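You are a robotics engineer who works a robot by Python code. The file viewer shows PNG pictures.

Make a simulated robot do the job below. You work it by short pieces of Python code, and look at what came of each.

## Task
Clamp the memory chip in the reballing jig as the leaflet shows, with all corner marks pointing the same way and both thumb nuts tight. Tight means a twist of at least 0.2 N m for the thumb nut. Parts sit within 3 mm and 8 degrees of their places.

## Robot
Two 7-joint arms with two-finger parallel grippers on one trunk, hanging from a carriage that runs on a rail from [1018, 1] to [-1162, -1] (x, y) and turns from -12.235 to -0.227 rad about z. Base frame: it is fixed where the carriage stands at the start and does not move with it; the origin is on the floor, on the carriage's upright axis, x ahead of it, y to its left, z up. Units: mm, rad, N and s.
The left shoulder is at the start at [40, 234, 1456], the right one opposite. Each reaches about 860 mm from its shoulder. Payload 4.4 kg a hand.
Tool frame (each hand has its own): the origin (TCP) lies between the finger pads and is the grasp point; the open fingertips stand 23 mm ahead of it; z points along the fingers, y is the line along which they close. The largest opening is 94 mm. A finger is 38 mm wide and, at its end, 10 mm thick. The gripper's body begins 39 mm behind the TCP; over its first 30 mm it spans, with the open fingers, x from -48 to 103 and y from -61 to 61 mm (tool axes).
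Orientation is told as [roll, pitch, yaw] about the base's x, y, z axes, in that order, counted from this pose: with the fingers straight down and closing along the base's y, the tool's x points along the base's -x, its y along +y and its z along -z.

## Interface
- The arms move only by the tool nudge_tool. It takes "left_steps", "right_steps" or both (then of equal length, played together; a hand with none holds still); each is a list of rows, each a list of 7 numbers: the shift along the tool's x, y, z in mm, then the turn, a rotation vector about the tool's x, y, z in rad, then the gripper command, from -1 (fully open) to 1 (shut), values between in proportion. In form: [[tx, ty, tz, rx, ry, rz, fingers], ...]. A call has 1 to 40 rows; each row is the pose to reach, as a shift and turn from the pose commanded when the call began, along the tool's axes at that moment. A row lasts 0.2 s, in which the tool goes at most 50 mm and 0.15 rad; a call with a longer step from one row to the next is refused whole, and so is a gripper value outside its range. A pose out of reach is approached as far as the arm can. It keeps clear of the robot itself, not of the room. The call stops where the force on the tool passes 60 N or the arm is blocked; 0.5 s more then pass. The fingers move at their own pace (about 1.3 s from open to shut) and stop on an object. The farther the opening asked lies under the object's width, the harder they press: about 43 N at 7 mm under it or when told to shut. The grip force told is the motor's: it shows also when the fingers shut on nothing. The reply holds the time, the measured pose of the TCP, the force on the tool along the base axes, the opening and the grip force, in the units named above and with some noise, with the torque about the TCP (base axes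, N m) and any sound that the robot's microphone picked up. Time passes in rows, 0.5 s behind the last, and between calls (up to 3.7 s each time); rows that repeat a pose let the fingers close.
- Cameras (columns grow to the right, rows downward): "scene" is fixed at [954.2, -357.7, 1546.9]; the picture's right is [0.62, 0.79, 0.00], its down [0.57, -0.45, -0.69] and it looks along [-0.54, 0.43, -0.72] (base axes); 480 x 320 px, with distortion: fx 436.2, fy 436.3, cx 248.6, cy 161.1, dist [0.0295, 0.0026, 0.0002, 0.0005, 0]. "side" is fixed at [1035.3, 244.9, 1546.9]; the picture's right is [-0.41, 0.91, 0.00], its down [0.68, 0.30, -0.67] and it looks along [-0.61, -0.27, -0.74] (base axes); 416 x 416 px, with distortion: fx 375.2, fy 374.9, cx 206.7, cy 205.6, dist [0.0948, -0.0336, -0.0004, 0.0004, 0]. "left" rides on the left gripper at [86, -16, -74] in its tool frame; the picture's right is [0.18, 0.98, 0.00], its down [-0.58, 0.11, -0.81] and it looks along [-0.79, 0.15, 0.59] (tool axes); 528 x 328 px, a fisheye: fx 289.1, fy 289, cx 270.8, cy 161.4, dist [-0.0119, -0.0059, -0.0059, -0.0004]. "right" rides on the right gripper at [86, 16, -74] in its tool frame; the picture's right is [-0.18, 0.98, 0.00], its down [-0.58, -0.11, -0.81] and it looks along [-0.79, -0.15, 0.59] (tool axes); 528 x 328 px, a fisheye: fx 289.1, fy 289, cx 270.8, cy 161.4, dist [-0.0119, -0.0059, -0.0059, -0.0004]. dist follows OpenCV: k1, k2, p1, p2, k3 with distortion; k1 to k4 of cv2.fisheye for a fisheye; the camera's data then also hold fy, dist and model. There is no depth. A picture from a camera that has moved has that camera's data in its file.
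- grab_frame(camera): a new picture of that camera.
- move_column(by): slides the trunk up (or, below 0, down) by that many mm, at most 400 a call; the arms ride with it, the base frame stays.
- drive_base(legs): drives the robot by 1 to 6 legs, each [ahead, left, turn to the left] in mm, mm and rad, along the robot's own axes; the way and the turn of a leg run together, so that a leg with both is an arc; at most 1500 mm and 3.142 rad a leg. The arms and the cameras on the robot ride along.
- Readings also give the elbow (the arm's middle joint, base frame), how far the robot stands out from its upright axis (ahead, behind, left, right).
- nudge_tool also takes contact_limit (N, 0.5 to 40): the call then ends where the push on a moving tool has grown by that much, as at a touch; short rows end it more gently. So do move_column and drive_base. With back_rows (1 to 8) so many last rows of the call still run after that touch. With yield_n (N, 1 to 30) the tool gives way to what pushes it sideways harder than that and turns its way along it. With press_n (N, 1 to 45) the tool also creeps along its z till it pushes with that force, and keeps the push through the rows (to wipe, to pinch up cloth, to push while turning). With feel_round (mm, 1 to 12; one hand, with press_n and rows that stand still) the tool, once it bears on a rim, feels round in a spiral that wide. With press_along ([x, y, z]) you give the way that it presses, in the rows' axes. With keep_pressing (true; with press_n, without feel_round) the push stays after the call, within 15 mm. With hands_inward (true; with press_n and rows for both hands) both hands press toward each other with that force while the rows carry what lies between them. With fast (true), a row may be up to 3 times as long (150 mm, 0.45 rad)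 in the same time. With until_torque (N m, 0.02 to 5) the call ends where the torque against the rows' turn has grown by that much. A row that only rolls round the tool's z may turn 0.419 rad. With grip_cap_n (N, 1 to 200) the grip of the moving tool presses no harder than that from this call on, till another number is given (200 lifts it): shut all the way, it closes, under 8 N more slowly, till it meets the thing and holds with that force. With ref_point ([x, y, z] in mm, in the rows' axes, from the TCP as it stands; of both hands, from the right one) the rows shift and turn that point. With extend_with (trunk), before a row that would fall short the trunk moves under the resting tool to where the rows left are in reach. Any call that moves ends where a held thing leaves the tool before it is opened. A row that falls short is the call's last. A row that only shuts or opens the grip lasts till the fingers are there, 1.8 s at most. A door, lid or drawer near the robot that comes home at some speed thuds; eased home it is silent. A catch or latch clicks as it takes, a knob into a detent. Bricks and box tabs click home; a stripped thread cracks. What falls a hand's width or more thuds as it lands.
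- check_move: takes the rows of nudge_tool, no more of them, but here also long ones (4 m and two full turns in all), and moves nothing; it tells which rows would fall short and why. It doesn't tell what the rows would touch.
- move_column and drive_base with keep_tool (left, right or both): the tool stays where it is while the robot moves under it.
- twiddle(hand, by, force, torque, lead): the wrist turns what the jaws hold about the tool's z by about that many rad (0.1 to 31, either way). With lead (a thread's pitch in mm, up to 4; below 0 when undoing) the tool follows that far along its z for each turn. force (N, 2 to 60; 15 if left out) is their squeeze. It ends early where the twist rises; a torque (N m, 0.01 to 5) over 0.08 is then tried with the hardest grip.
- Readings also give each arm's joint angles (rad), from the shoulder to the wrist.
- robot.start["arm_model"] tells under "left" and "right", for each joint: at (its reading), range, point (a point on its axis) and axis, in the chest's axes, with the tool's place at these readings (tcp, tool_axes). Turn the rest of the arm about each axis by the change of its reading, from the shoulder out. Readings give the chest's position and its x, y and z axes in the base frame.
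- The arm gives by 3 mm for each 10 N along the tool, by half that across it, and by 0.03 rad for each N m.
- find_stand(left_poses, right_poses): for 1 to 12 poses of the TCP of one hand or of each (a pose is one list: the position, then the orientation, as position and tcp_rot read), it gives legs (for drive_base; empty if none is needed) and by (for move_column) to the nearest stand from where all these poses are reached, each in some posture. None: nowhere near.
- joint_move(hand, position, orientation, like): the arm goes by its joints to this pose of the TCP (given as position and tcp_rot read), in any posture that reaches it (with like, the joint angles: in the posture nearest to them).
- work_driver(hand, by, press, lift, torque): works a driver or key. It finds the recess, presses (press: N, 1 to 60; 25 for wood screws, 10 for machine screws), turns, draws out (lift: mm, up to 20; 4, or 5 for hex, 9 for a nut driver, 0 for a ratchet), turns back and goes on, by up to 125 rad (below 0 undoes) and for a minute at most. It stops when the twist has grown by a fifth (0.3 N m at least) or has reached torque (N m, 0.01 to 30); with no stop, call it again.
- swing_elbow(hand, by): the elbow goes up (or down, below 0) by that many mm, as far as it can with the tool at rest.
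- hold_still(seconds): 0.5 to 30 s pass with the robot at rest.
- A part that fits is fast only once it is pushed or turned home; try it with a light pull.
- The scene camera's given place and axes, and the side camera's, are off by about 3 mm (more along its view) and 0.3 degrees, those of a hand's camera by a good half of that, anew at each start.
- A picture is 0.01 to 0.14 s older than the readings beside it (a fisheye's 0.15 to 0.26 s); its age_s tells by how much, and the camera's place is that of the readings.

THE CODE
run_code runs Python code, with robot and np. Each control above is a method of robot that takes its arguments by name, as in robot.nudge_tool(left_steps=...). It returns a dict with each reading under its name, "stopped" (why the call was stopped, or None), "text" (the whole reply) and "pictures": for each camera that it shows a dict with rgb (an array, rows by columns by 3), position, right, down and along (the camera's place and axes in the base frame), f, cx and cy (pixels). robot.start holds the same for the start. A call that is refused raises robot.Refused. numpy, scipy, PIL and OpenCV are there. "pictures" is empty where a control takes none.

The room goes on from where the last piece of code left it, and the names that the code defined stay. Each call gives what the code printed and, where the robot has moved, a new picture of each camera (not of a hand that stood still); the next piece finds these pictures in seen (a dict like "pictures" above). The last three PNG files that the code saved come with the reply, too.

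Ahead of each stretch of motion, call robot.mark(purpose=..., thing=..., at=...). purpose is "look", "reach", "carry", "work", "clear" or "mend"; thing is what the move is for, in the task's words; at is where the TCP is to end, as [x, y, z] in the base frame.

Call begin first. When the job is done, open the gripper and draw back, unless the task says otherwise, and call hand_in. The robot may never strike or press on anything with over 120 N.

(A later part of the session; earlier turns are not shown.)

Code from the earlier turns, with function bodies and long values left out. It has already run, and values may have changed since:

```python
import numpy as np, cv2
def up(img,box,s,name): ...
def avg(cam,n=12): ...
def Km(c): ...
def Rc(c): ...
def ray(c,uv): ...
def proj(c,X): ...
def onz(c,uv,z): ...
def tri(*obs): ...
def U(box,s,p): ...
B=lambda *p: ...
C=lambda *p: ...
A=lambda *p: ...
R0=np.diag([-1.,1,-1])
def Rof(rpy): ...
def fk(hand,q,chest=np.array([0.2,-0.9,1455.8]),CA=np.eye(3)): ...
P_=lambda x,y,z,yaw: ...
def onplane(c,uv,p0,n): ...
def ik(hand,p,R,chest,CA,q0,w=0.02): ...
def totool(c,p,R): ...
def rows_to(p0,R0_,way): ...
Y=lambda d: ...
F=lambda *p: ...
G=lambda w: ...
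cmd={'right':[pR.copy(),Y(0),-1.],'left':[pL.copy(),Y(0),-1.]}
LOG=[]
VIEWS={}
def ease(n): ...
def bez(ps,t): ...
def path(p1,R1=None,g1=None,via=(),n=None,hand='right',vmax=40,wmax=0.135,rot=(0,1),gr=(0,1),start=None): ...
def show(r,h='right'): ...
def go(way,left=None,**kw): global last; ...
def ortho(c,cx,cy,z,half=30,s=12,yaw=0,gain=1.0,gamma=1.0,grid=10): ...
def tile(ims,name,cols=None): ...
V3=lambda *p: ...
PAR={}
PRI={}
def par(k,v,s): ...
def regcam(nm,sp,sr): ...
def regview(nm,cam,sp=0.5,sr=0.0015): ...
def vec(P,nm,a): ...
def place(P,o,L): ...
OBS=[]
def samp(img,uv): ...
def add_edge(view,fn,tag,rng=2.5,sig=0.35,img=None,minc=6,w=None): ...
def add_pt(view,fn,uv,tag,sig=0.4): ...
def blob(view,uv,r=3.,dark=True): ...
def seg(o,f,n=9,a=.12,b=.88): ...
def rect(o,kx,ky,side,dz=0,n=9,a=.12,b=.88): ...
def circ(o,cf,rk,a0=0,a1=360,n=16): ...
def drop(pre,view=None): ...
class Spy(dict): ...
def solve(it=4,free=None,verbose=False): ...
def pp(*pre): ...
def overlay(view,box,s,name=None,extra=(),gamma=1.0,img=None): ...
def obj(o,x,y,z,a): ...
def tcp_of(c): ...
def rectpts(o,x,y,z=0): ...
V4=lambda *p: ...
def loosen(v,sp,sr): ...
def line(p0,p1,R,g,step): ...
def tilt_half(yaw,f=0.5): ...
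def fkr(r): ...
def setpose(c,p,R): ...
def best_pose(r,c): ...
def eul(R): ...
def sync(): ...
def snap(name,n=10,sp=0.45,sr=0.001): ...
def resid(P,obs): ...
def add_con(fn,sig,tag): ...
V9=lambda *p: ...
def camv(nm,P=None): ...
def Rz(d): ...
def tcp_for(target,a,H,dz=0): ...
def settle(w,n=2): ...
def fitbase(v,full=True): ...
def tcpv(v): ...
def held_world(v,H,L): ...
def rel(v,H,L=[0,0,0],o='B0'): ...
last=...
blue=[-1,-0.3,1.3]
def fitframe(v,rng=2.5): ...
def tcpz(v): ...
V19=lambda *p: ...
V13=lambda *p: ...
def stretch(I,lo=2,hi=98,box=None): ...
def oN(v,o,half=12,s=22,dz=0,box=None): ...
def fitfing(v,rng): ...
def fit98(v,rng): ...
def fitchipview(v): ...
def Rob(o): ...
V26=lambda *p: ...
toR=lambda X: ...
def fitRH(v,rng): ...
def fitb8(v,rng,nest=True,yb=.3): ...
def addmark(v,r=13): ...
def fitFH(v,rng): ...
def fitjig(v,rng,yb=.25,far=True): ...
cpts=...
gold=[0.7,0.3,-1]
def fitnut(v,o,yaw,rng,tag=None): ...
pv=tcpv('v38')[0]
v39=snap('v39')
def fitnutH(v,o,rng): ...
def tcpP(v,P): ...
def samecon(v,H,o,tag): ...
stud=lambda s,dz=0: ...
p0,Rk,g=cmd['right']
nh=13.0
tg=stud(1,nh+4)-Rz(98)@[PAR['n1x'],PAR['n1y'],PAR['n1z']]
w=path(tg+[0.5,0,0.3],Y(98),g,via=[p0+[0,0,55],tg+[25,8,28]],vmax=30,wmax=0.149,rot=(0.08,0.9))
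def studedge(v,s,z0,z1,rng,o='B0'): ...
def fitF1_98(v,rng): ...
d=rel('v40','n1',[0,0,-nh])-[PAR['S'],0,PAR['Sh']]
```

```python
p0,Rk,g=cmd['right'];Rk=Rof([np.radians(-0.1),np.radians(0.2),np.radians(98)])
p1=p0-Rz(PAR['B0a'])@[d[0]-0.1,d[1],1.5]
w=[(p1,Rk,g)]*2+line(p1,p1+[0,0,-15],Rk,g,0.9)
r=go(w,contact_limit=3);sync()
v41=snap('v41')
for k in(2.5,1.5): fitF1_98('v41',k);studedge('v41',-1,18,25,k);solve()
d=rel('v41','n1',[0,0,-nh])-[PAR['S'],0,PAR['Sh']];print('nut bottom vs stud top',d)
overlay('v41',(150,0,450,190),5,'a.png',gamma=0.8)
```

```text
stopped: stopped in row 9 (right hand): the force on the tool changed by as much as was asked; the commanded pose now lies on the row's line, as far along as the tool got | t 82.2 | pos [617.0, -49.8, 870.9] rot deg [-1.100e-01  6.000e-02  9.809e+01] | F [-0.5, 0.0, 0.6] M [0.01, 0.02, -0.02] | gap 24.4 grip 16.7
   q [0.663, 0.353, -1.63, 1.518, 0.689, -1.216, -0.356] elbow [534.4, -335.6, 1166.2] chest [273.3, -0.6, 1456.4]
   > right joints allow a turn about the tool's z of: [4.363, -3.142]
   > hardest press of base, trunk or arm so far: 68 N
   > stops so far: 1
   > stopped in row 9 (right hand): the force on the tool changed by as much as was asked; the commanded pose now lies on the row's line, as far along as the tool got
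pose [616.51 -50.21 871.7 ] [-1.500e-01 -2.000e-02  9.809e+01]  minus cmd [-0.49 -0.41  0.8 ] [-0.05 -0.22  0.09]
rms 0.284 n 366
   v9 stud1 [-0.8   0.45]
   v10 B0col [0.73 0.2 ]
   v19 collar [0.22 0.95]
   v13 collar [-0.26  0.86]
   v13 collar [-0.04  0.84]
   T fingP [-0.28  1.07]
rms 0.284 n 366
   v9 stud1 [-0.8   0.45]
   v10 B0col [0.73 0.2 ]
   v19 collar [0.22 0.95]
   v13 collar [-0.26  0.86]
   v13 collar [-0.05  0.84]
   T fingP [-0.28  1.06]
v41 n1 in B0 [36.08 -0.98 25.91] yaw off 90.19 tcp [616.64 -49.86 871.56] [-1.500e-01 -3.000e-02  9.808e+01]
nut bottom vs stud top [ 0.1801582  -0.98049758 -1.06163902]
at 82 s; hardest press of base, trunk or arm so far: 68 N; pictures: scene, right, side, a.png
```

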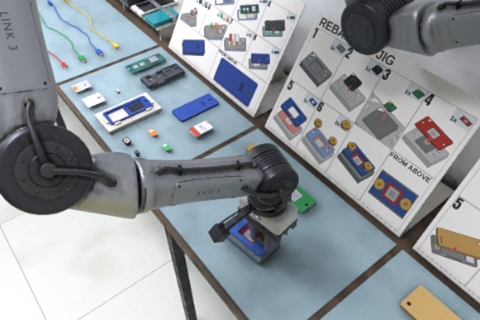

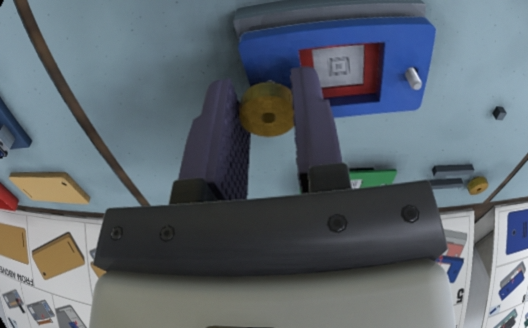

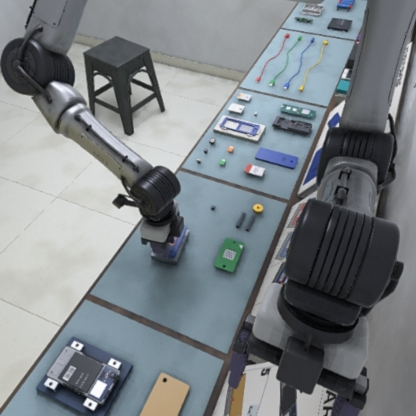

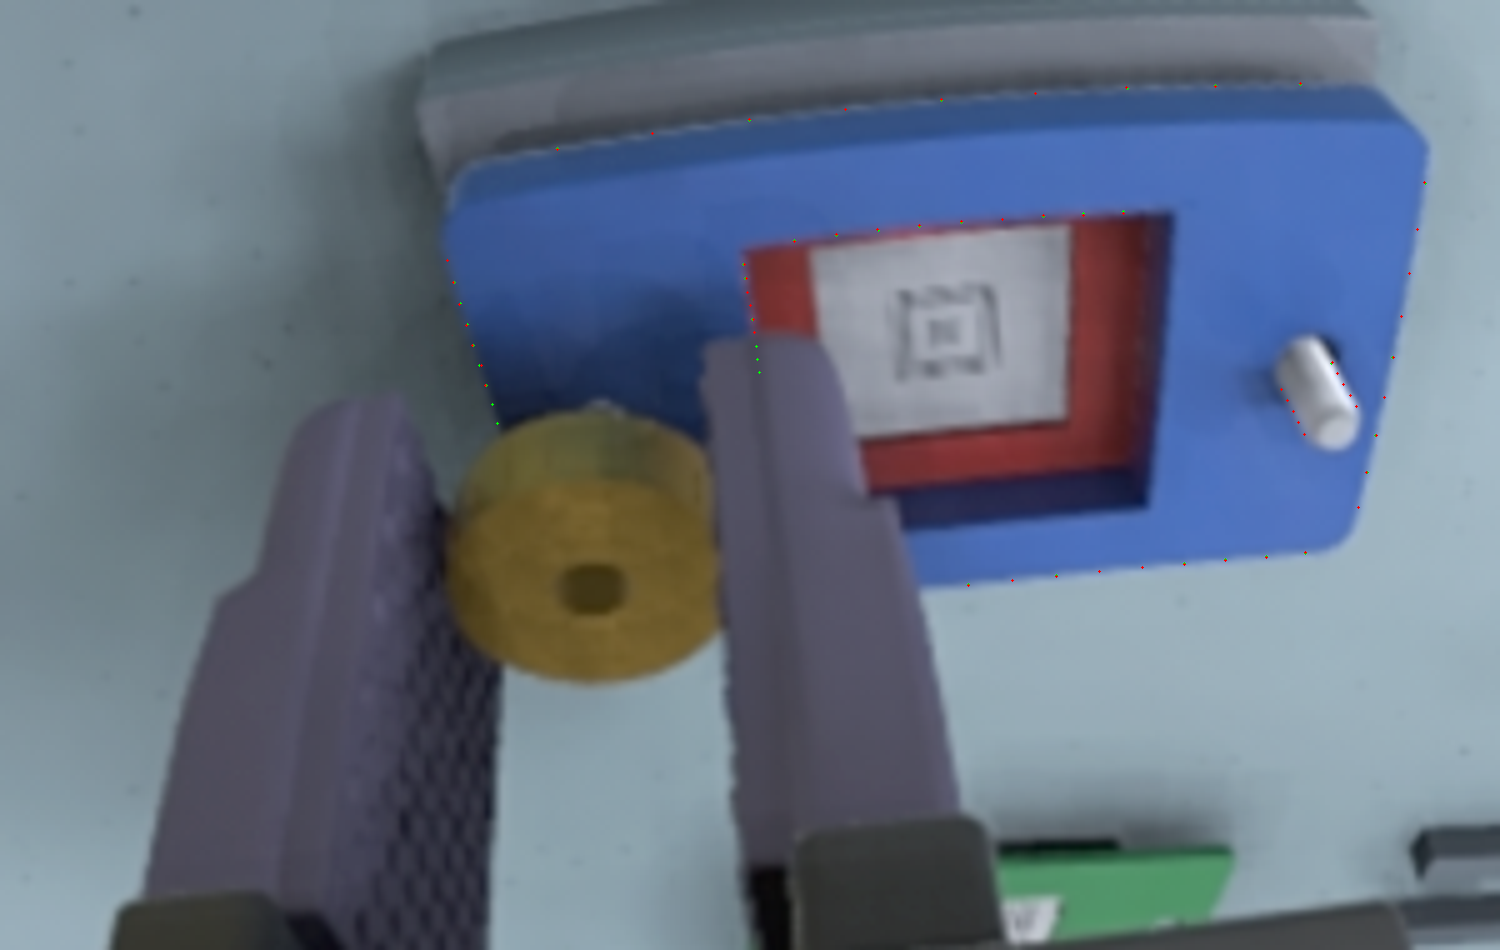

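```python
p0,Rk,g=cmd['right'];p1=p0+Rz(PAR['B0a'])@[-0.1,0.8,0]
w=[(p1,Rk,g)]*2+line(p1,p1+[0,0,-11],Rk,g,0.7)
r=go(w,contact_limit=5);sync()
v42=snap('v42')
for k in(2.5,1.5): fitF1_98('v42',k);studedge('v42',-1,18,25,k);solve()
d=rel('v42','n1',[0,0,-nh])-[PAR['S'],0,PAR['Sh']];print('nut bottom vs stud top',d)
overlay('v42',(150,0,450,190),5,'a.png',gamma=0.8)
```

```text
stopped: stopped in row 14 (right hand): the force on the tool changed by as much as was asked; the commanded pose now lies on the row's line, as far along as the tool got | t 85.5 | pos [617.4, -48.6, 866.9] rot deg [ 0.    0.17 98.09] | F [-0.2, 0.3, 0.0] M [-0.02, 0.03, 0.02] | gap 24.4 grip 17.1
   q [0.656, 0.346, -1.63, 1.497, 0.688, -1.208, -0.361] elbow [532.1, -336.2, 1169.2] chest [273.4, -0.7, 1456.4]
   > right joints allow a turn about the tool's z of: [4.363, -3.142]
   > hardest press of base, trunk or arm so far: 68 N
   > stops so far: 1
   > stopped in row 14 (right hand): the force on the tool changed by as much as was asked; the commanded pose now lies on the row's line, as far along as the tool got
pose [616.83 -49.4  866.6 ] [-1.000e-02  9.000e-02  9.808e+01]  minus cmd [-0.57 -0.8  -0.3 ] [ 0.09 -0.11  0.08]
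rms 0.282 n 374
   v9 stud1 [-0.8   0.45]
   v10 B0col [0.73 0.2 ]
   v19 collar [0.22 0.96]
   v13 collar [-0.26  0.86]
   v13 collar [-0.05  0.83]
   T fingP [-0.33  0.95]
rms 0.282 n 374
   v9 stud1 [-0.8   0.45]
   v10 B0col [0.73 0.2 ]
   v19 collar [0.22 0.96]
   v13 collar [-0.26  0.86]
   v13 collar [-0.05  0.83]
   T fingP [-0.34  0.95]
v42 n1 in B0 [35.81 -0.27 20.59] yaw off 90.21 tcp [616.39 -49.15 866.24] [-2.00e-02  8.00e-02  9.81e+01]
nut bottom vs stud top [-0.08885427 -0.2657815  -6.37328136]
at 85 s; hardest press of base, trunk or arm so far: 68 N; pictures: scene, right, side, a.png
```

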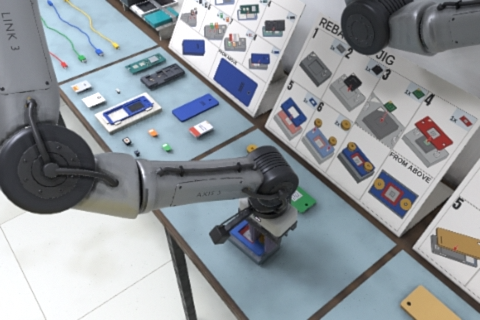

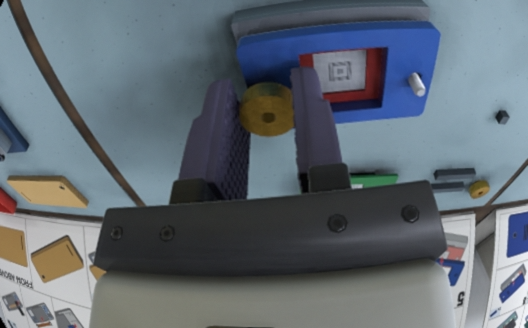

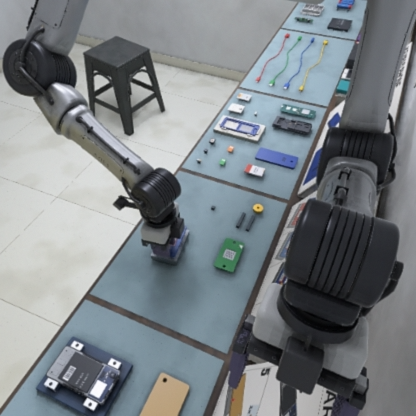

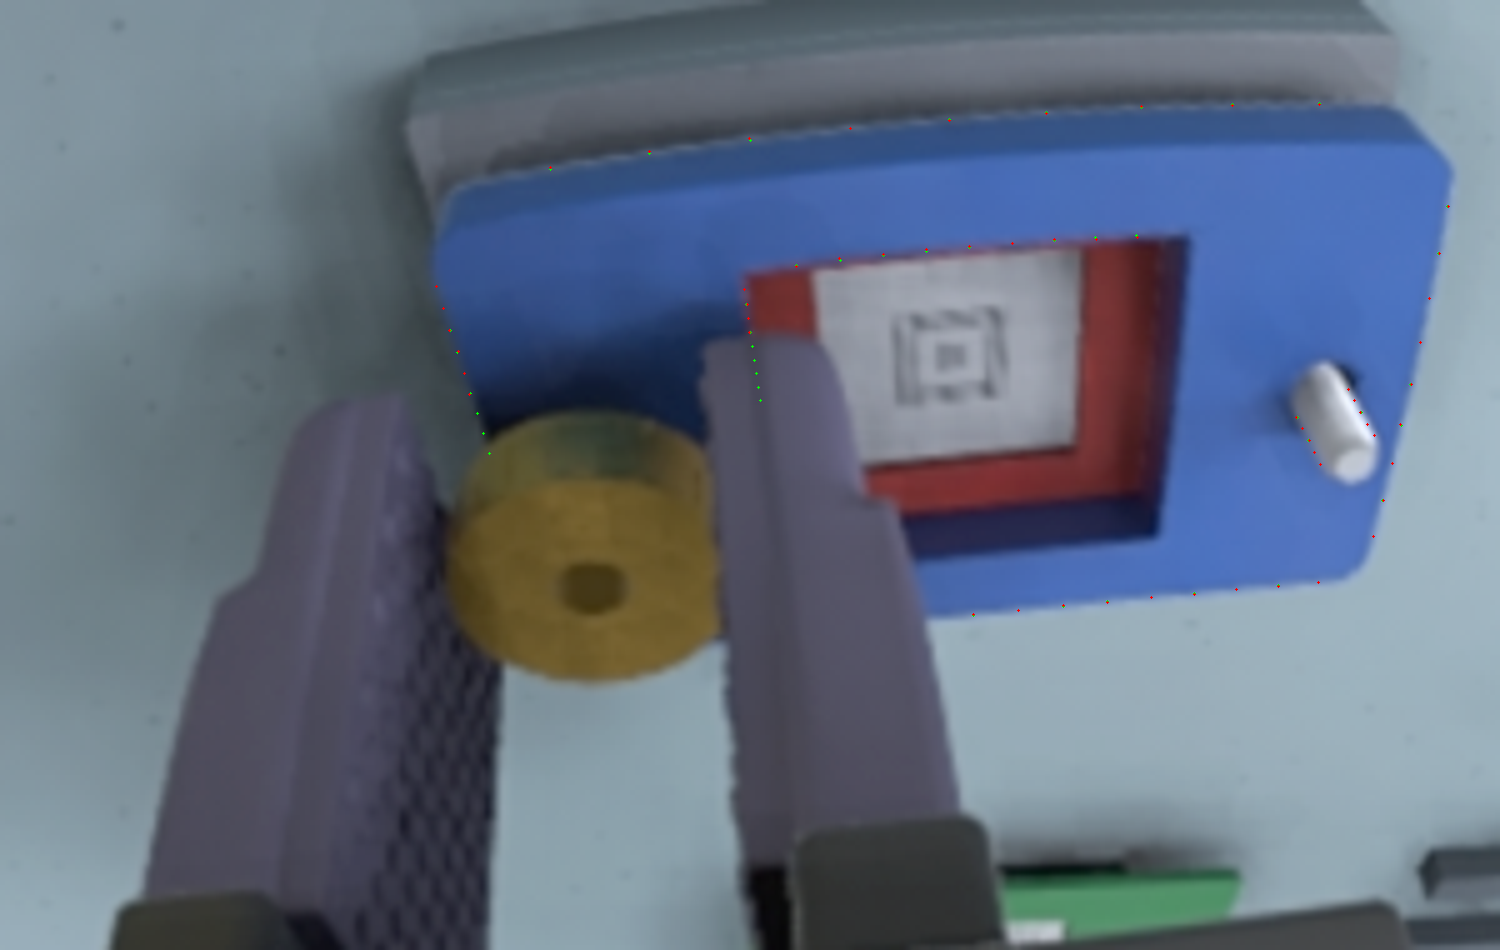

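```python
robot.mark(purpose='work',thing='first thumb nut, screwed down',at=[616.5,-49.1,862])
def tw(**kw):
    global last
    r=robot.twiddle(hand='right',**kw);last=r;LOG.append(r);show(r)
    c=robot.grab_frame(camera='right')['pictures']['right'];p,R=best_pose(r,c)
    print('pose',np.round(p,2),eul(R));cmd['right']=[p,Y(eul(R)[2]),G(r['right_finger_gap'])]
    return r
r=tw(by=12.6,force=15,torque=0.08,lead=1.0)
v43=snap('v43')
overlay('v43',(100,0,450,200),4,'a.png',[rectpts('B0',PAR['BL'],PAR['BW']),rectpts('F1',PAR['FL'],PAR['FW']),rectpts('F1',PAR['Fwx'],PAR['Fwy']),cpts('B0',12.7,33.6,(PAR['S'],0)),cpts('B0',3.15,33.6,(PAR['S'],0))],gamma=0.8)
```

```text
stopped: None | t 130.8 | pos [618.5, -51.1, 863.8] rot deg [ -0.29  -0.46 -84.4 ] | F [-0.9, -0.7, -0.9] M [0.0, 0.02, -0.03] | gap 38.1 grip 0.0
   q [0.031, 0.03, -0.6, 1.484, 0.038, -1.503, 2.066] elbow [351.7, -224.9, 1082.0] chest [273.4, -0.8, 1456.4]
   > hardest press of base, trunk or arm so far: 68 N
   > stops so far: 1
   > fingers rolled: 12.601
   > strokes: 5
pose [617.7  -51.42 863.41] [ -0.36  -0.5  -84.41]
at 131 s; hardest press of base, trunk or arm so far: 68 N; pictures: scene, right, side, a.png
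```

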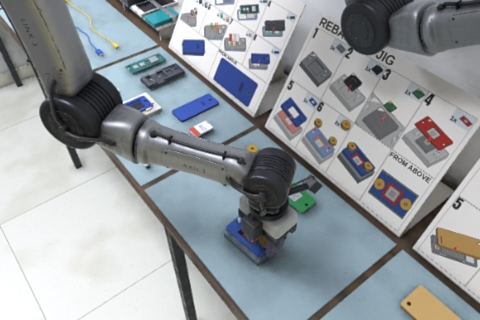

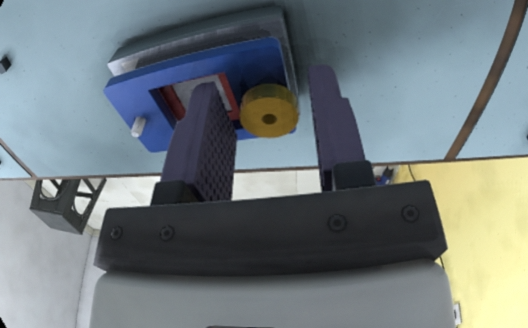

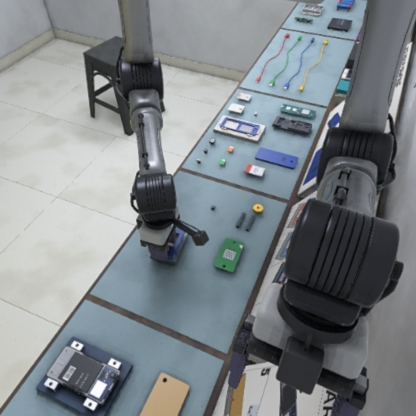

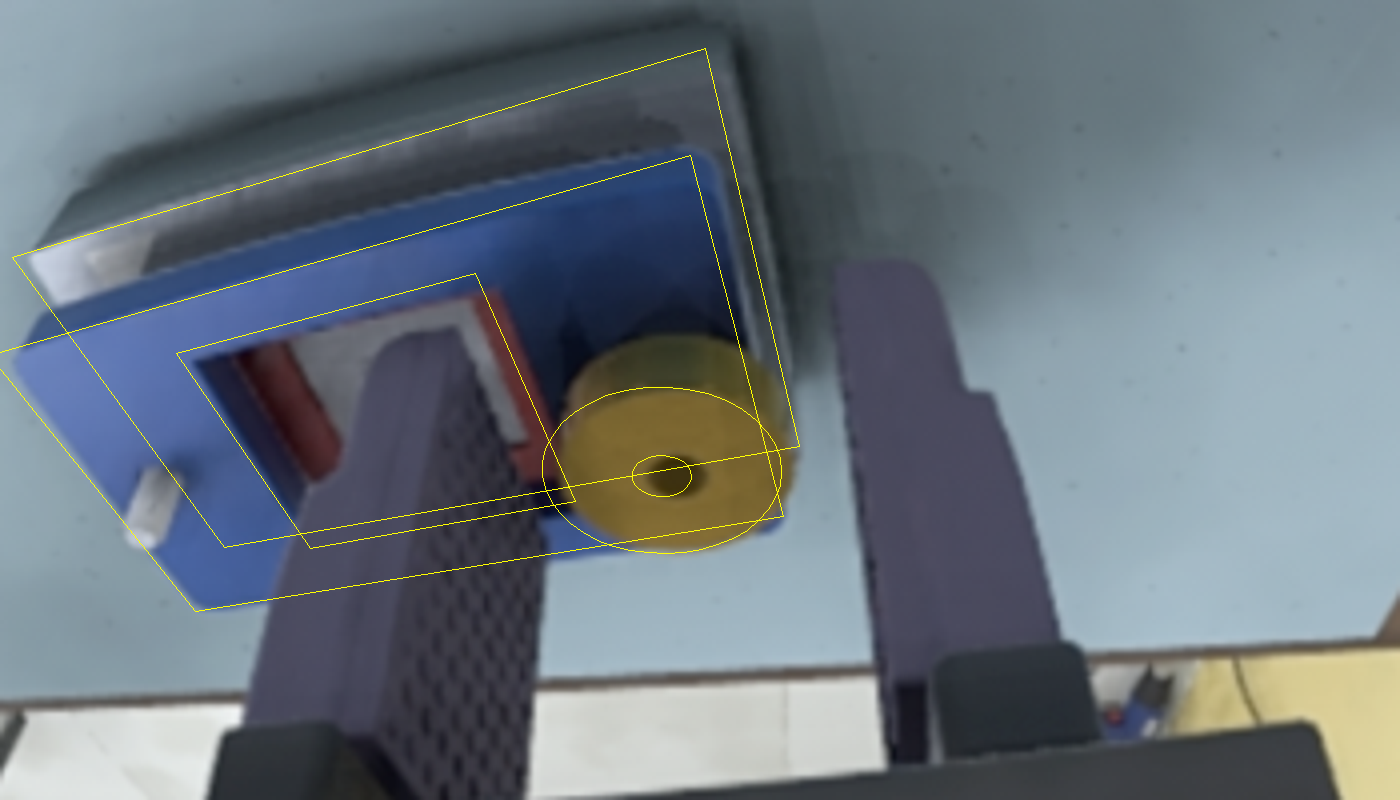

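```python
def fitjignut(v,Fo,no,s,init=None,ks=(5,2.5,1.5)):
    pass
def vis_ok(v,fn):
    return fn
def add_edge_m(view,fn,tag,mask,**kw):
    # like add_edge, but leaves out points that the mask calls hidden
    n0=len(OBS);add_edge(view,fn,tag,**kw)
    if len(OBS)>n0:
        o=OBS[-1];uv=np.round(o['uv']).astype(int);keep=~mask[np.clip(uv[:,1],0,327),np.clip(uv[:,0],0,527)]
        if keep.sum()<2: OBS.pop();return
        idx=np.where(o['ok'])[0];o['ok'][idx[~keep]]=False;o['uv']=o['uv'][keep];o['n']=o['n'][keep]
def hidden(v,nuts=()):
    m=np.zeros((328,528),np.uint8);gp=VIEWS[v]['gap']/2;c=camv('T')
    for sg in(-1,1):
        for (y0,y1,z0,z1) in((0,11,0,23.5),(0,17,-40,2)):
            X=np.array([[x,sg*(gp+y),z] for x in(-19,19) for y in(y0,y1) for z in(z0,z1)]);cv2.fillConvexPoly(m,cv2.convexHull(np.round(proj(c,X)).astype(np.int32)),1)
    cv2.fillConvexPoly(m,np.array([[90,205],[445,176],[460,328],[80,328]],np.int32),1)
    for o in nuts:
        X=np.r_[cpts(o,13),cpts(o,13,-9.5),cpts(o,7,-13)];cv2.fillConvexPoly(m,cv2.convexHull(np.round(proj(camv(v),X)).astype(np.int32)),1)
    return cv2.dilate(m,np.ones((7,7)))>0
def fitframe_any(v,o,rng,nuts=()):
    drop(o,v);m=hidden(v,nuts);cl=Rz(-PAR[o+'a'])@(camv(v)['position']-place(PAR,o,[0,0,0]))
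    for s,ax,sg,k,kw in(('+x',0,1,'FL','Fwx'),('-x',0,-1,'FL','Fwx'),('+y',1,1,'FW','Fwy'),('-y',1,-1,'FW','Fwy')):
        near=sg*cl[ax]>PAR[k]/2
        add_edge_m(v,rect(o,'FL','FW',s,dz=(lambda P:-P['Fh']) if near else 0,n=14,a=.1,b=.9),o+s,m,rng=rng,w=blue)
        if sg*cl[ax]>PAR[kw]/2+8: add_edge_m(v,rect(o,'Fwx','Fwy',s,n=10),o+'w'+s,m,rng=rng,w=blue)
def fitnut_any(v,o,rng):
    tag=o+'e';drop(tag,v);m=hidden(v);d=place(PAR,o,[0,0,0])-camv(v)['position'];yaw=np.degrees(np.arctan2(d[1],d[0]))
    add_edge_m(v,circ(o,lambda P:[0,0,0],'nr',yaw-90,yaw+95,16),tag,m,rng=rng,w=gold)
    add_edge_m(v,circ(o,lambda P:[0,0,0],'nr',yaw+130,yaw+235,10),tag,m,rng=min(rng,3),w=[1,0.3,0],minc=4)
    add_edge_m(v,circ(o,lambda P:[0,0,-P['nk']],'nr',yaw+130,yaw+235,10),tag+'b',m,rng=min(rng,3),w=gold)
    add_edge(v,circ(o,lambda P:[0,0,0],'nhr',0,360,12),tag+'h',rng=min(rng,2),w=[1,1,0])
def quiet(*a,**k):
    import io,contextlib
    with contextlib.redirect_stdout(io.StringIO()) as f: solve(*a,**k)
    print(f.getvalue().split('\n')[0],end=' | ')
def measure(v,Fo,no,s,Fprev,nz,dxy=(0,0),others=()):
    obj(Fo,PAR[Fprev+'x']+dxy[0],PAR[Fprev+'y']+dxy[1],PAR['F1z'],PAR[Fprev+'a']);add_con(lambda P:P[Fo+'z']-P['F1z'],0.1,'k'+Fo)
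    c=place(PAR,Fo,[s*PAR['S'],0,0]);obj(no,c[0],c[1],nz,0);PRI[no+'a']=(0,0.01)
    add_con(lambda P:(place(P,Fo,[s*P['S'],0,0])-place(P,no,[0,0,0]))[:2],0.4,'k'+no)
    fr=lambda k:k.startswith((Fo,no,'V'+v))
    for k in(6,3,1.5):
        fitframe_any(v,Fo,k,(no,)+tuple(others));fitnut_any(v,no,k);quiet(free=fr)
    print();pp(Fo,no);p,R=tcpv(v);print('tcp',np.round(p,2),eul(R),'nut top in tool',np.round(R.T@(place(PAR,no,[0,0,0])-p),2),'gap under nut',round(PAR[no+'z']-13-PAR['F1z'],2))
measure('v43','F2','m2',1,'F1',849,(1.3,-1.5))
overlay('v43',(100,0,450,200),4,'a.png',gamma=0.8)
```

```text
rms 0.282 n 385 | rms 0.282 n 385 | rms 0.283 n 385 | 
F2x=581.88(0.48) F2y=-56.23(0.49) F2z=834.34(0.10) F2a=6.74(0.24) m2x=617.76(0.48) m2y=-51.86(0.56) m2z=849.02(0.37) m2a=-0.00(0.01)
tcp [617.69 -51.42 863.39] [ -0.36  -0.5  -84.41] nut top in tool [-0.31  0.11 14.37] gap under nut 1.67
at 131 s; hardest press of base, trunk or arm so far: 68 N; pictures: a.png
```

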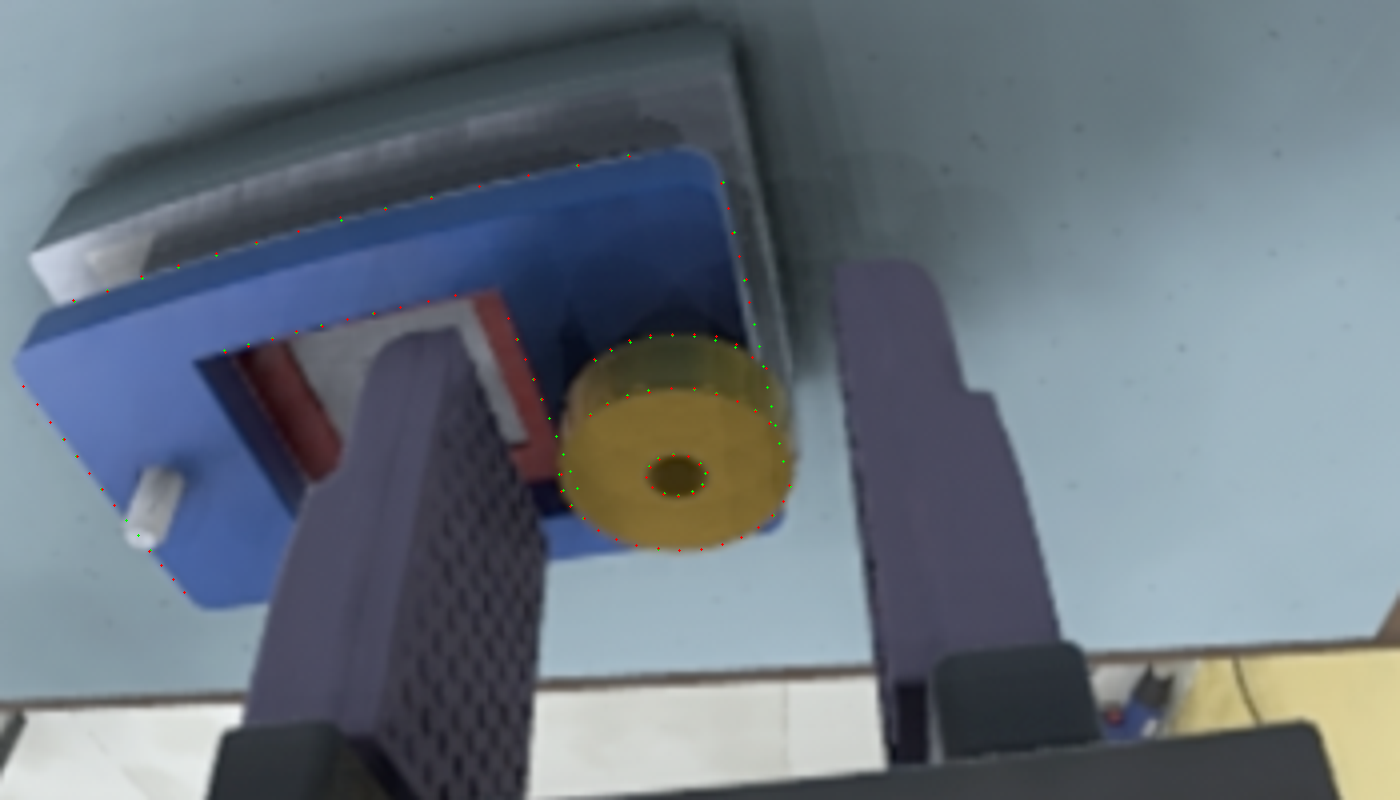

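```python
r=tw(by=15,force=12,torque=0.07,lead=1.0)
v44=snap('v44')
measure('v44','F3','m3',1,'F2',847.3,tuple(v44['tcp'][:2]-v43['tcp'][:2]))
overlay('v44',(100,0,450,200),4,'a.png',gamma=0.8)
```

```text
stopped: the twist at the wrist rose to the torque asked for | t 190.4 | pos [616.9, -53.4, 860.1] rot deg [ -0.69  -0.4  -24.87] | F [-0.4, 0.9, -0.8] M [0.0, 0.05, 0.01] | gap 38.1 grip 0.2
   q [0.185, 0.199, -0.902, 1.48, 0.258, -1.454, 1.286] elbow [400.3, -284.1, 1094.1] chest [273.4, -0.7, 1456.9]
   > hardest press of base, trunk or arm so far: 68 N
   > stops so far: 1
   > fingers rolled: 12.217
   > strokes: 6
   > stopped: the twist at the wrist rose to the torque asked for
pose [617.04 -53.04 860.57] [ -0.74  -0.57 -24.88]
rms 0.283 n 396 | rms 0.283 n 396 | rms 0.281 n 396 | 
F3x=582.13(0.47) F3y=-57.47(0.48) F3z=834.31(0.10) F3a=4.84(0.20) m3x=617.98(0.52) m3y=-54.01(0.50) m3z=847.49(0.40) m3a=0.00(0.01)
tcp [617.04 -53.09 861.31] [ -0.76  -0.58 -24.88] nut top in tool [-1.1  -0.25 13.84] gap under nut 0.15
at 190 s; hardest press of base, trunk or arm so far: 68 N; pictures: scene, right, side, a.png
```

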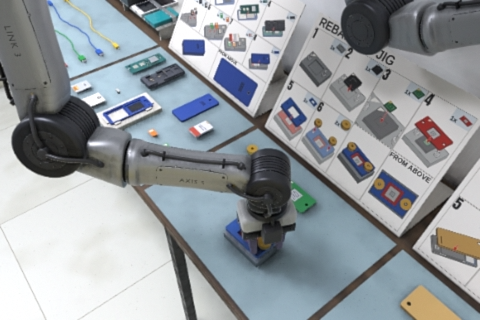

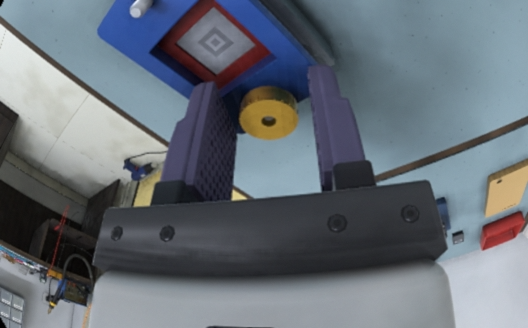

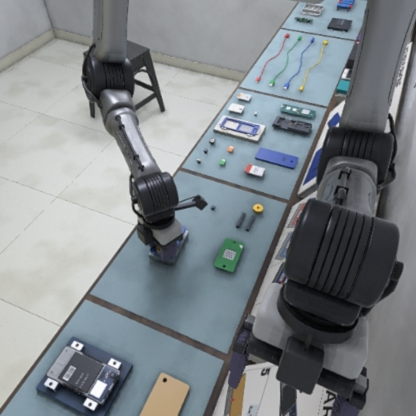

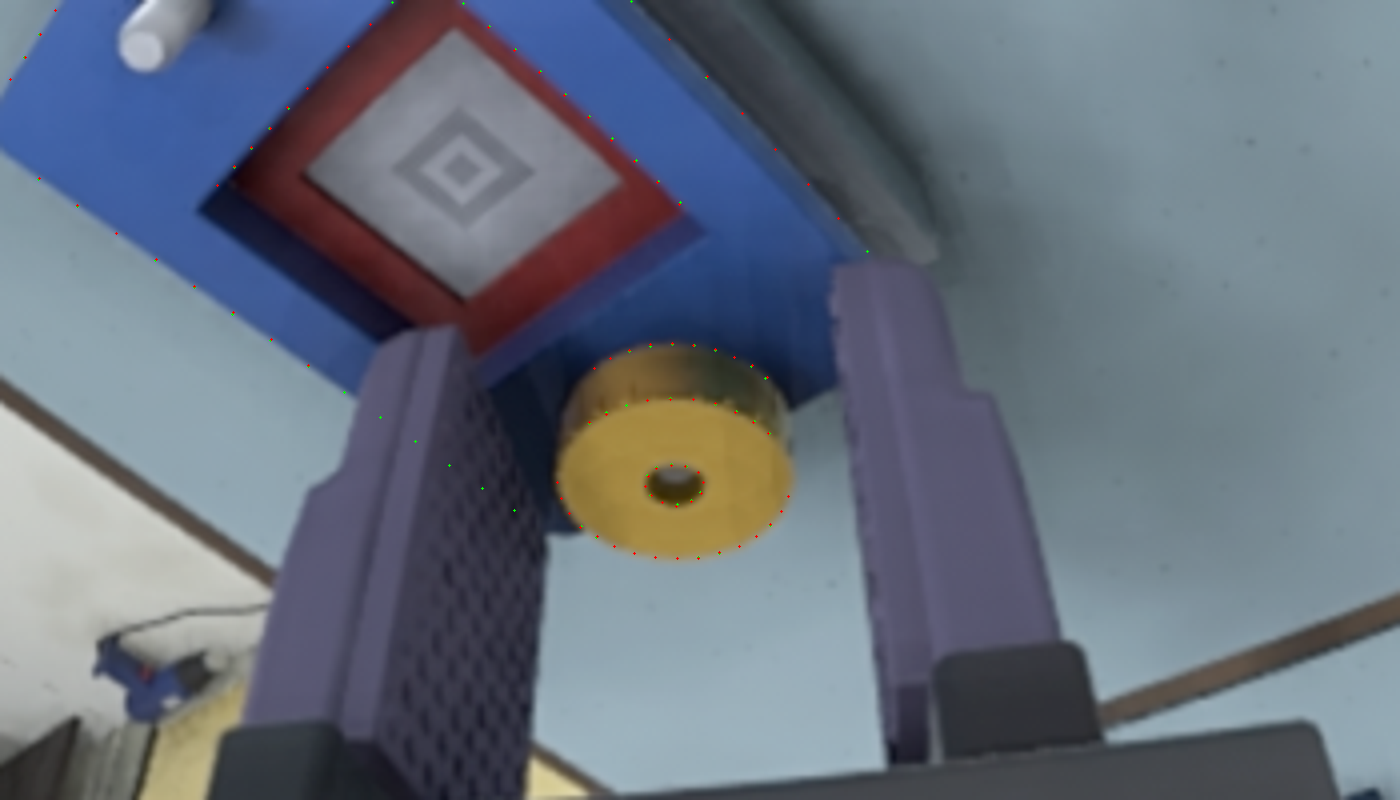

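```python
pv,Rv=tcpv('v44');ya=eul(Rv)[2]
cmd['right']=[pv.copy(),Rv.copy(),G(38)]
tg=np.array([PAR['m3x'],PAR['m3y'],861.8]);Rk=Rof([np.radians(-0.25),np.radians(-0.2),np.radians(ya)])
robot.mark(purpose='work',thing='first thumb nut, tightened',at=[float(v) for v in tg])
r=go([(tg,Rk,G(38)),(tg,Rk,1.),(tg,Rk,1.)],grip_cap_n=28);sync()
v45=snap('v45')
def turn(n,step,pre=3,**kw):
    global last
    rows=[[0,0,0,0,0,0,1.]]*pre+[[0,0,0,0,0,float(step*k),1.] for k in range(1,n+1)]
    r=robot.nudge_tool(right_steps=rows,**kw);last=r;LOG.append(r);show(r)
    c=robot.grab_frame(camera='right')['pictures']['right'];p,R=best_pose(r,c);print('pose',np.round(p,2),eul(R))
    cmd['right']=[p,R,1.];return r
r=turn(36,0.014,press_n=18,until_torque=0.26,keep_pressing=True)
v46=snap('v46')
tile([overlay(v,(100,0,400,170),3) for v in('v45','v46')],'a.png')
```

```text
stopped: None | t 191.9 | pos [618.4, -54.1, 861.4] rot deg [  0.06  -0.06 -24.87] | F [0.6, -1.1, -0.3] M [0.02, -0.03, 0.02] | gap 24.0 grip 24.8
   q [0.185, 0.204, -0.897, 1.482, 0.271, -1.445, 1.279] elbow [401.0, -284.7, 1091.5] chest [273.4, -0.7, 1456.9]
   > right joints allow a turn about the tool's z of: [1.92, -5.236]
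   > hardest press of base, trunk or arm so far: 68 N
   > stops so far: 1
pose [618.55 -54.57 861.75] [  0.    -0.15 -24.87]  minus cmd [ 0.56 -0.56 -0.05] [0.25 0.05 0.01]
stopped: stopped in row 9 (right hand): the torque grew by the amount asked; the commanded pose is now the measured one | t 194.0 | pos [618.4, -53.0, 858.8] rot deg [ -0.06   0.   -27.62] | F [-0.6, -2.1, 0.4] M [-0.01, 0.06, 0.02] | gap 24.0 grip 25.2
   q [0.176, 0.192, -0.88, 1.468, 0.26, -1.438, 1.309] elbow [399.0, -284.1, 1091.8] chest [273.5, -1.0, 1456.6]
   > right joints allow a turn about the tool's z of: [1.92, -5.411]
   > hardest press of base, trunk or arm so far: 68 N
   > stops so far: 1
   > stopped in row 9 (right hand): the torque grew by the amount asked; the commanded pose is now the measured one
pose [618.71 -54.11 858.26] [ -0.08  -0.06 -27.57]
at 194 s; hardest press of base, trunk or arm so far: 68 N; pictures: scene, right, side, a.png
```

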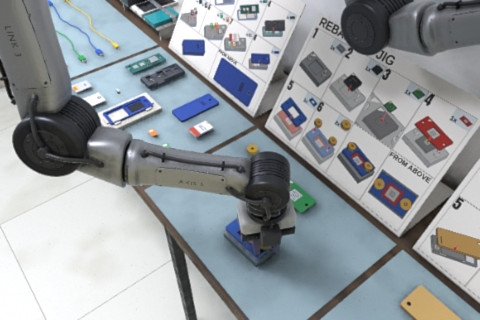

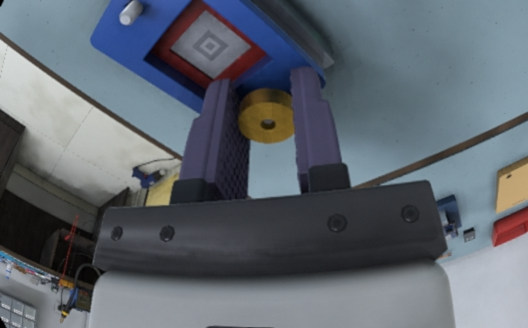

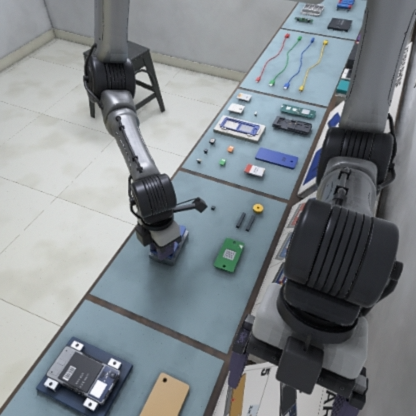

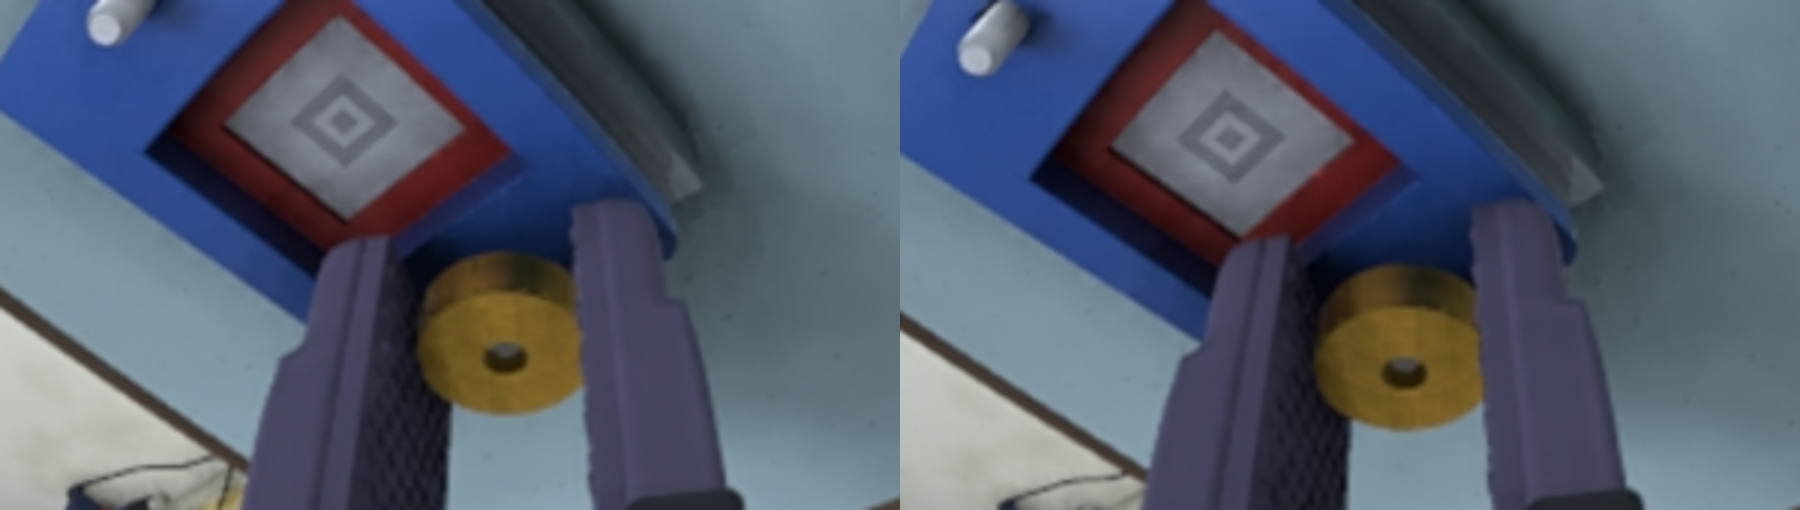

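```python
p0,Rk,_=cmd['right'];Rk=Y(eul(Rk)[2]);cmd['right'][1]=Rk
p1=p0+[-0.3,0,4.3]
robot.mark(purpose='mend',thing='first thumb nut, gripped anew clear of the frame',at=[float(v) for v in p1])
r=go([(p0,Rk,G(33)),(p1,Rk,G(33)),(p1,Rk,G(33)),(p1,Rk,1.),(p1,Rk,1.)],grip_cap_n=200);sync()
v47=snap('v47');measure('v47','F4','m4',1,'F3',847.3)
robot.mark(purpose='work',thing='first thumb nut, tightened',at=[float(v) for v in p1])
p2=p1+[0,0,-3.6]
r=go(line(p1,p2,Rk,1.,1.2)+[(p2,Rk,1.)]*3);sync()
v48=snap('v48');measure('v48','F5','m5',1,'F4',847.3)
tile([overlay(v,(100,0,400,170),3) for v in('v47','v48')],'a.png')
```

```text
stopped: None | t 196.1 | pos [619.5, -53.7, 862.0] rot deg [ -0.11   0.   -27.62] | F [0.0, -0.1, 0.8] M [-0.01, 0.04, 0.02] | gap 24.0 grip 43.3
   q [0.176, 0.194, -0.878, 1.48, 0.26, -1.45, 1.311] elbow [400.6, -281.8, 1093.9] chest [273.4, -0.8, 1456.9]
   > right joints allow a turn about the tool's z of: [1.92, -5.411]
   > hardest press of base, trunk or arm so far: 68 N
   > stops so far: 1
pose [619.21 -53.99 862.22] [ -0.12  -0.08 -27.61]  minus cmd [ 0.81  0.12 -0.34] [-0.12 -0.08 -0.04]
rms 0.281 n 406 | rms 0.28 n 407 | rms 0.28 n 407 | 
F4x=582.97(0.47) F4y=-57.73(0.48) F4z=834.35(0.10) F4a=4.97(0.19) m4x=618.93(0.54) m4y=-54.12(0.52) m4z=847.80(0.43) m4a=0.00(0.01)
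tcp [619.21 -54.01 862.09] [ -0.13  -0.09 -27.61] nut top in tool [ 0.22 -0.2  14.29] gap under nut 0.46
stopped: None | t 197.4 | pos [619.5, -53.7, 861.9] rot deg [ -0.11   0.   -27.62] | F [-1.4, -0.3, 9.0] M [-0.03, 0.01, 0.02] | gap 24.0 grip 43.0
   q [0.176, 0.194, -0.878, 1.48, 0.26, -1.45, 1.309] elbow [400.6, -281.8, 1093.9] chest [273.3, -0.9, 1457.0]
   > right joints allow a turn about the tool's z of: [1.92, -5.411]
   > hardest press of base, trunk or arm so far: 68 N
   > stops so far: 1
pose [619.22 -54.04 862.2 ] [ -0.12  -0.07 -27.59]  minus cmd [0.81 0.07 3.24] [-0.12 -0.07 -0.02]
rms 0.28 n 418 | rms 0.28 n 418 | rms 0.28 n 418 | 
F5x=582.97(0.47) F5y=-57.80(0.48) F5z=834.35(0.10) F5a=4.90(0.19) m5x=618.95(0.54) m5y=-54.19(0.52) m5z=847.78(0.44) m5a=-0.00(0.01)
tcp [619.22 -54.05 862.08] [ -0.13  -0.08 -27.59] nut top in tool [ 0.2  -0.21 14.3 ] gap under nut 0.44
at 197 s; hardest press of base, trunk or arm so far: 68 N; pictures: scene, right, side, a.png
```

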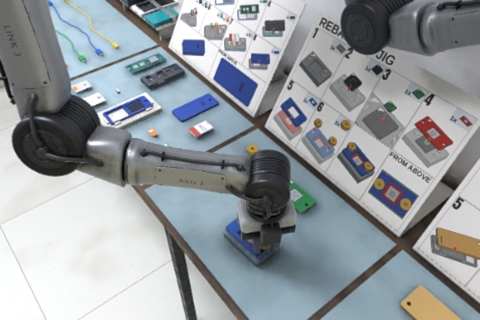

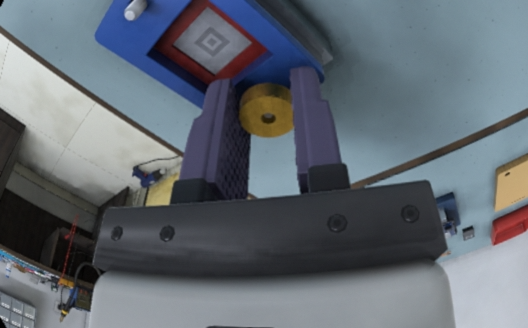

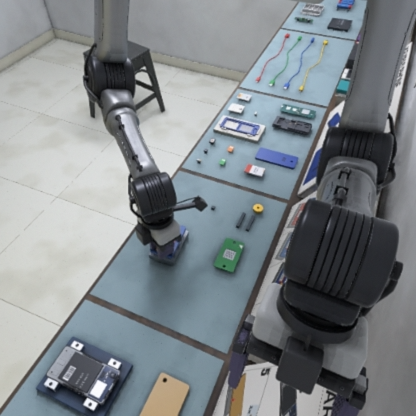

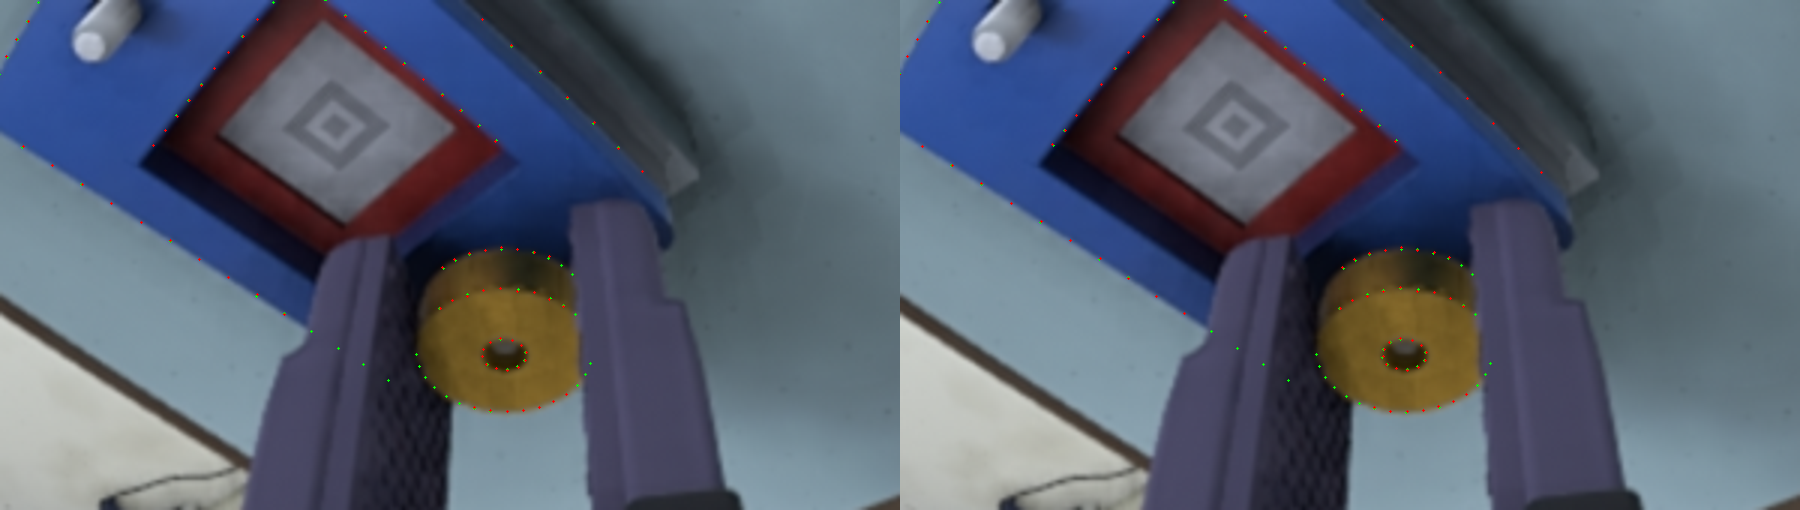

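```python
def turn2(n,step,post=3,dz=0,**kw):
    global last
    rows=[[0,0,float(dz*min(1,k/3)),0,0,float(step*k),1.] for k in range(1,n+1)];rows+=[rows[-1]]*post
    r=robot.nudge_tool(right_steps=rows,**kw);last=r;LOG.append(r);show(r)
    c=robot.grab_frame(camera='right')['pictures']['right'];p,R=best_pose(r,c);print('pose',np.round(p,2),eul(R))
    if r['stopped']: cmd['right']=[p,R,1.]
    else: cmd['right']=[cmd['right'][0]+[0,0,-dz],cmd['right'][1]@Rz(np.degrees(step*n)),1.]
    return r
r=turn2(10,0.012,until_torque=0.3)
v49=snap('v49');measure('v49','F6','m6',1,'F5',847.6)
tile([overlay(v,(100,0,400,170),3) for v in('v48','v49')],'a.png')
```

```text
stopped: None | t 200.1 | pos [619.5, -53.7, 861.9] rot deg [ -0.17   0.06 -34.03] | F [-3.0, -2.7, 10.5] M [-0.05, 0.06, 0.11] | gap 24.0 grip 42.7
   q [0.157, 0.176, -0.841, 1.478, 0.236, -1.457, 1.393] elbow [391.7, -277.3, 1092.1] chest [273.3, -1.0, 1457.0]
   > right joints allow a turn about the tool's z of: [1.745, -5.411]
   > hardest press of base, trunk or arm so far: 68 N
   > stops so far: 1
pose [619.14 -54.   861.79] [-1.500e-01 -1.000e-02 -3.403e+01]
rms 0.28 n 428 | rms 0.279 n 428 | rms 0.279 n 428 | 
F6x=582.88(0.48) F6y=-57.66(0.49) F6z=834.34(0.10) F6a=4.87(0.24) m6x=618.91(0.53) m6y=-54.17(0.53) m6z=847.48(0.48) m6a=0.00(0.01)
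tcp [619.15 -54.02 861.87] [-1.700e-01 -2.000e-02 -3.403e+01] nut top in tool [ 0.12 -0.22 14.4 ] gap under nut 0.13
at 200 s; hardest press of base, trunk or arm so far: 68 N; pictures: scene, right, side, a.png
```

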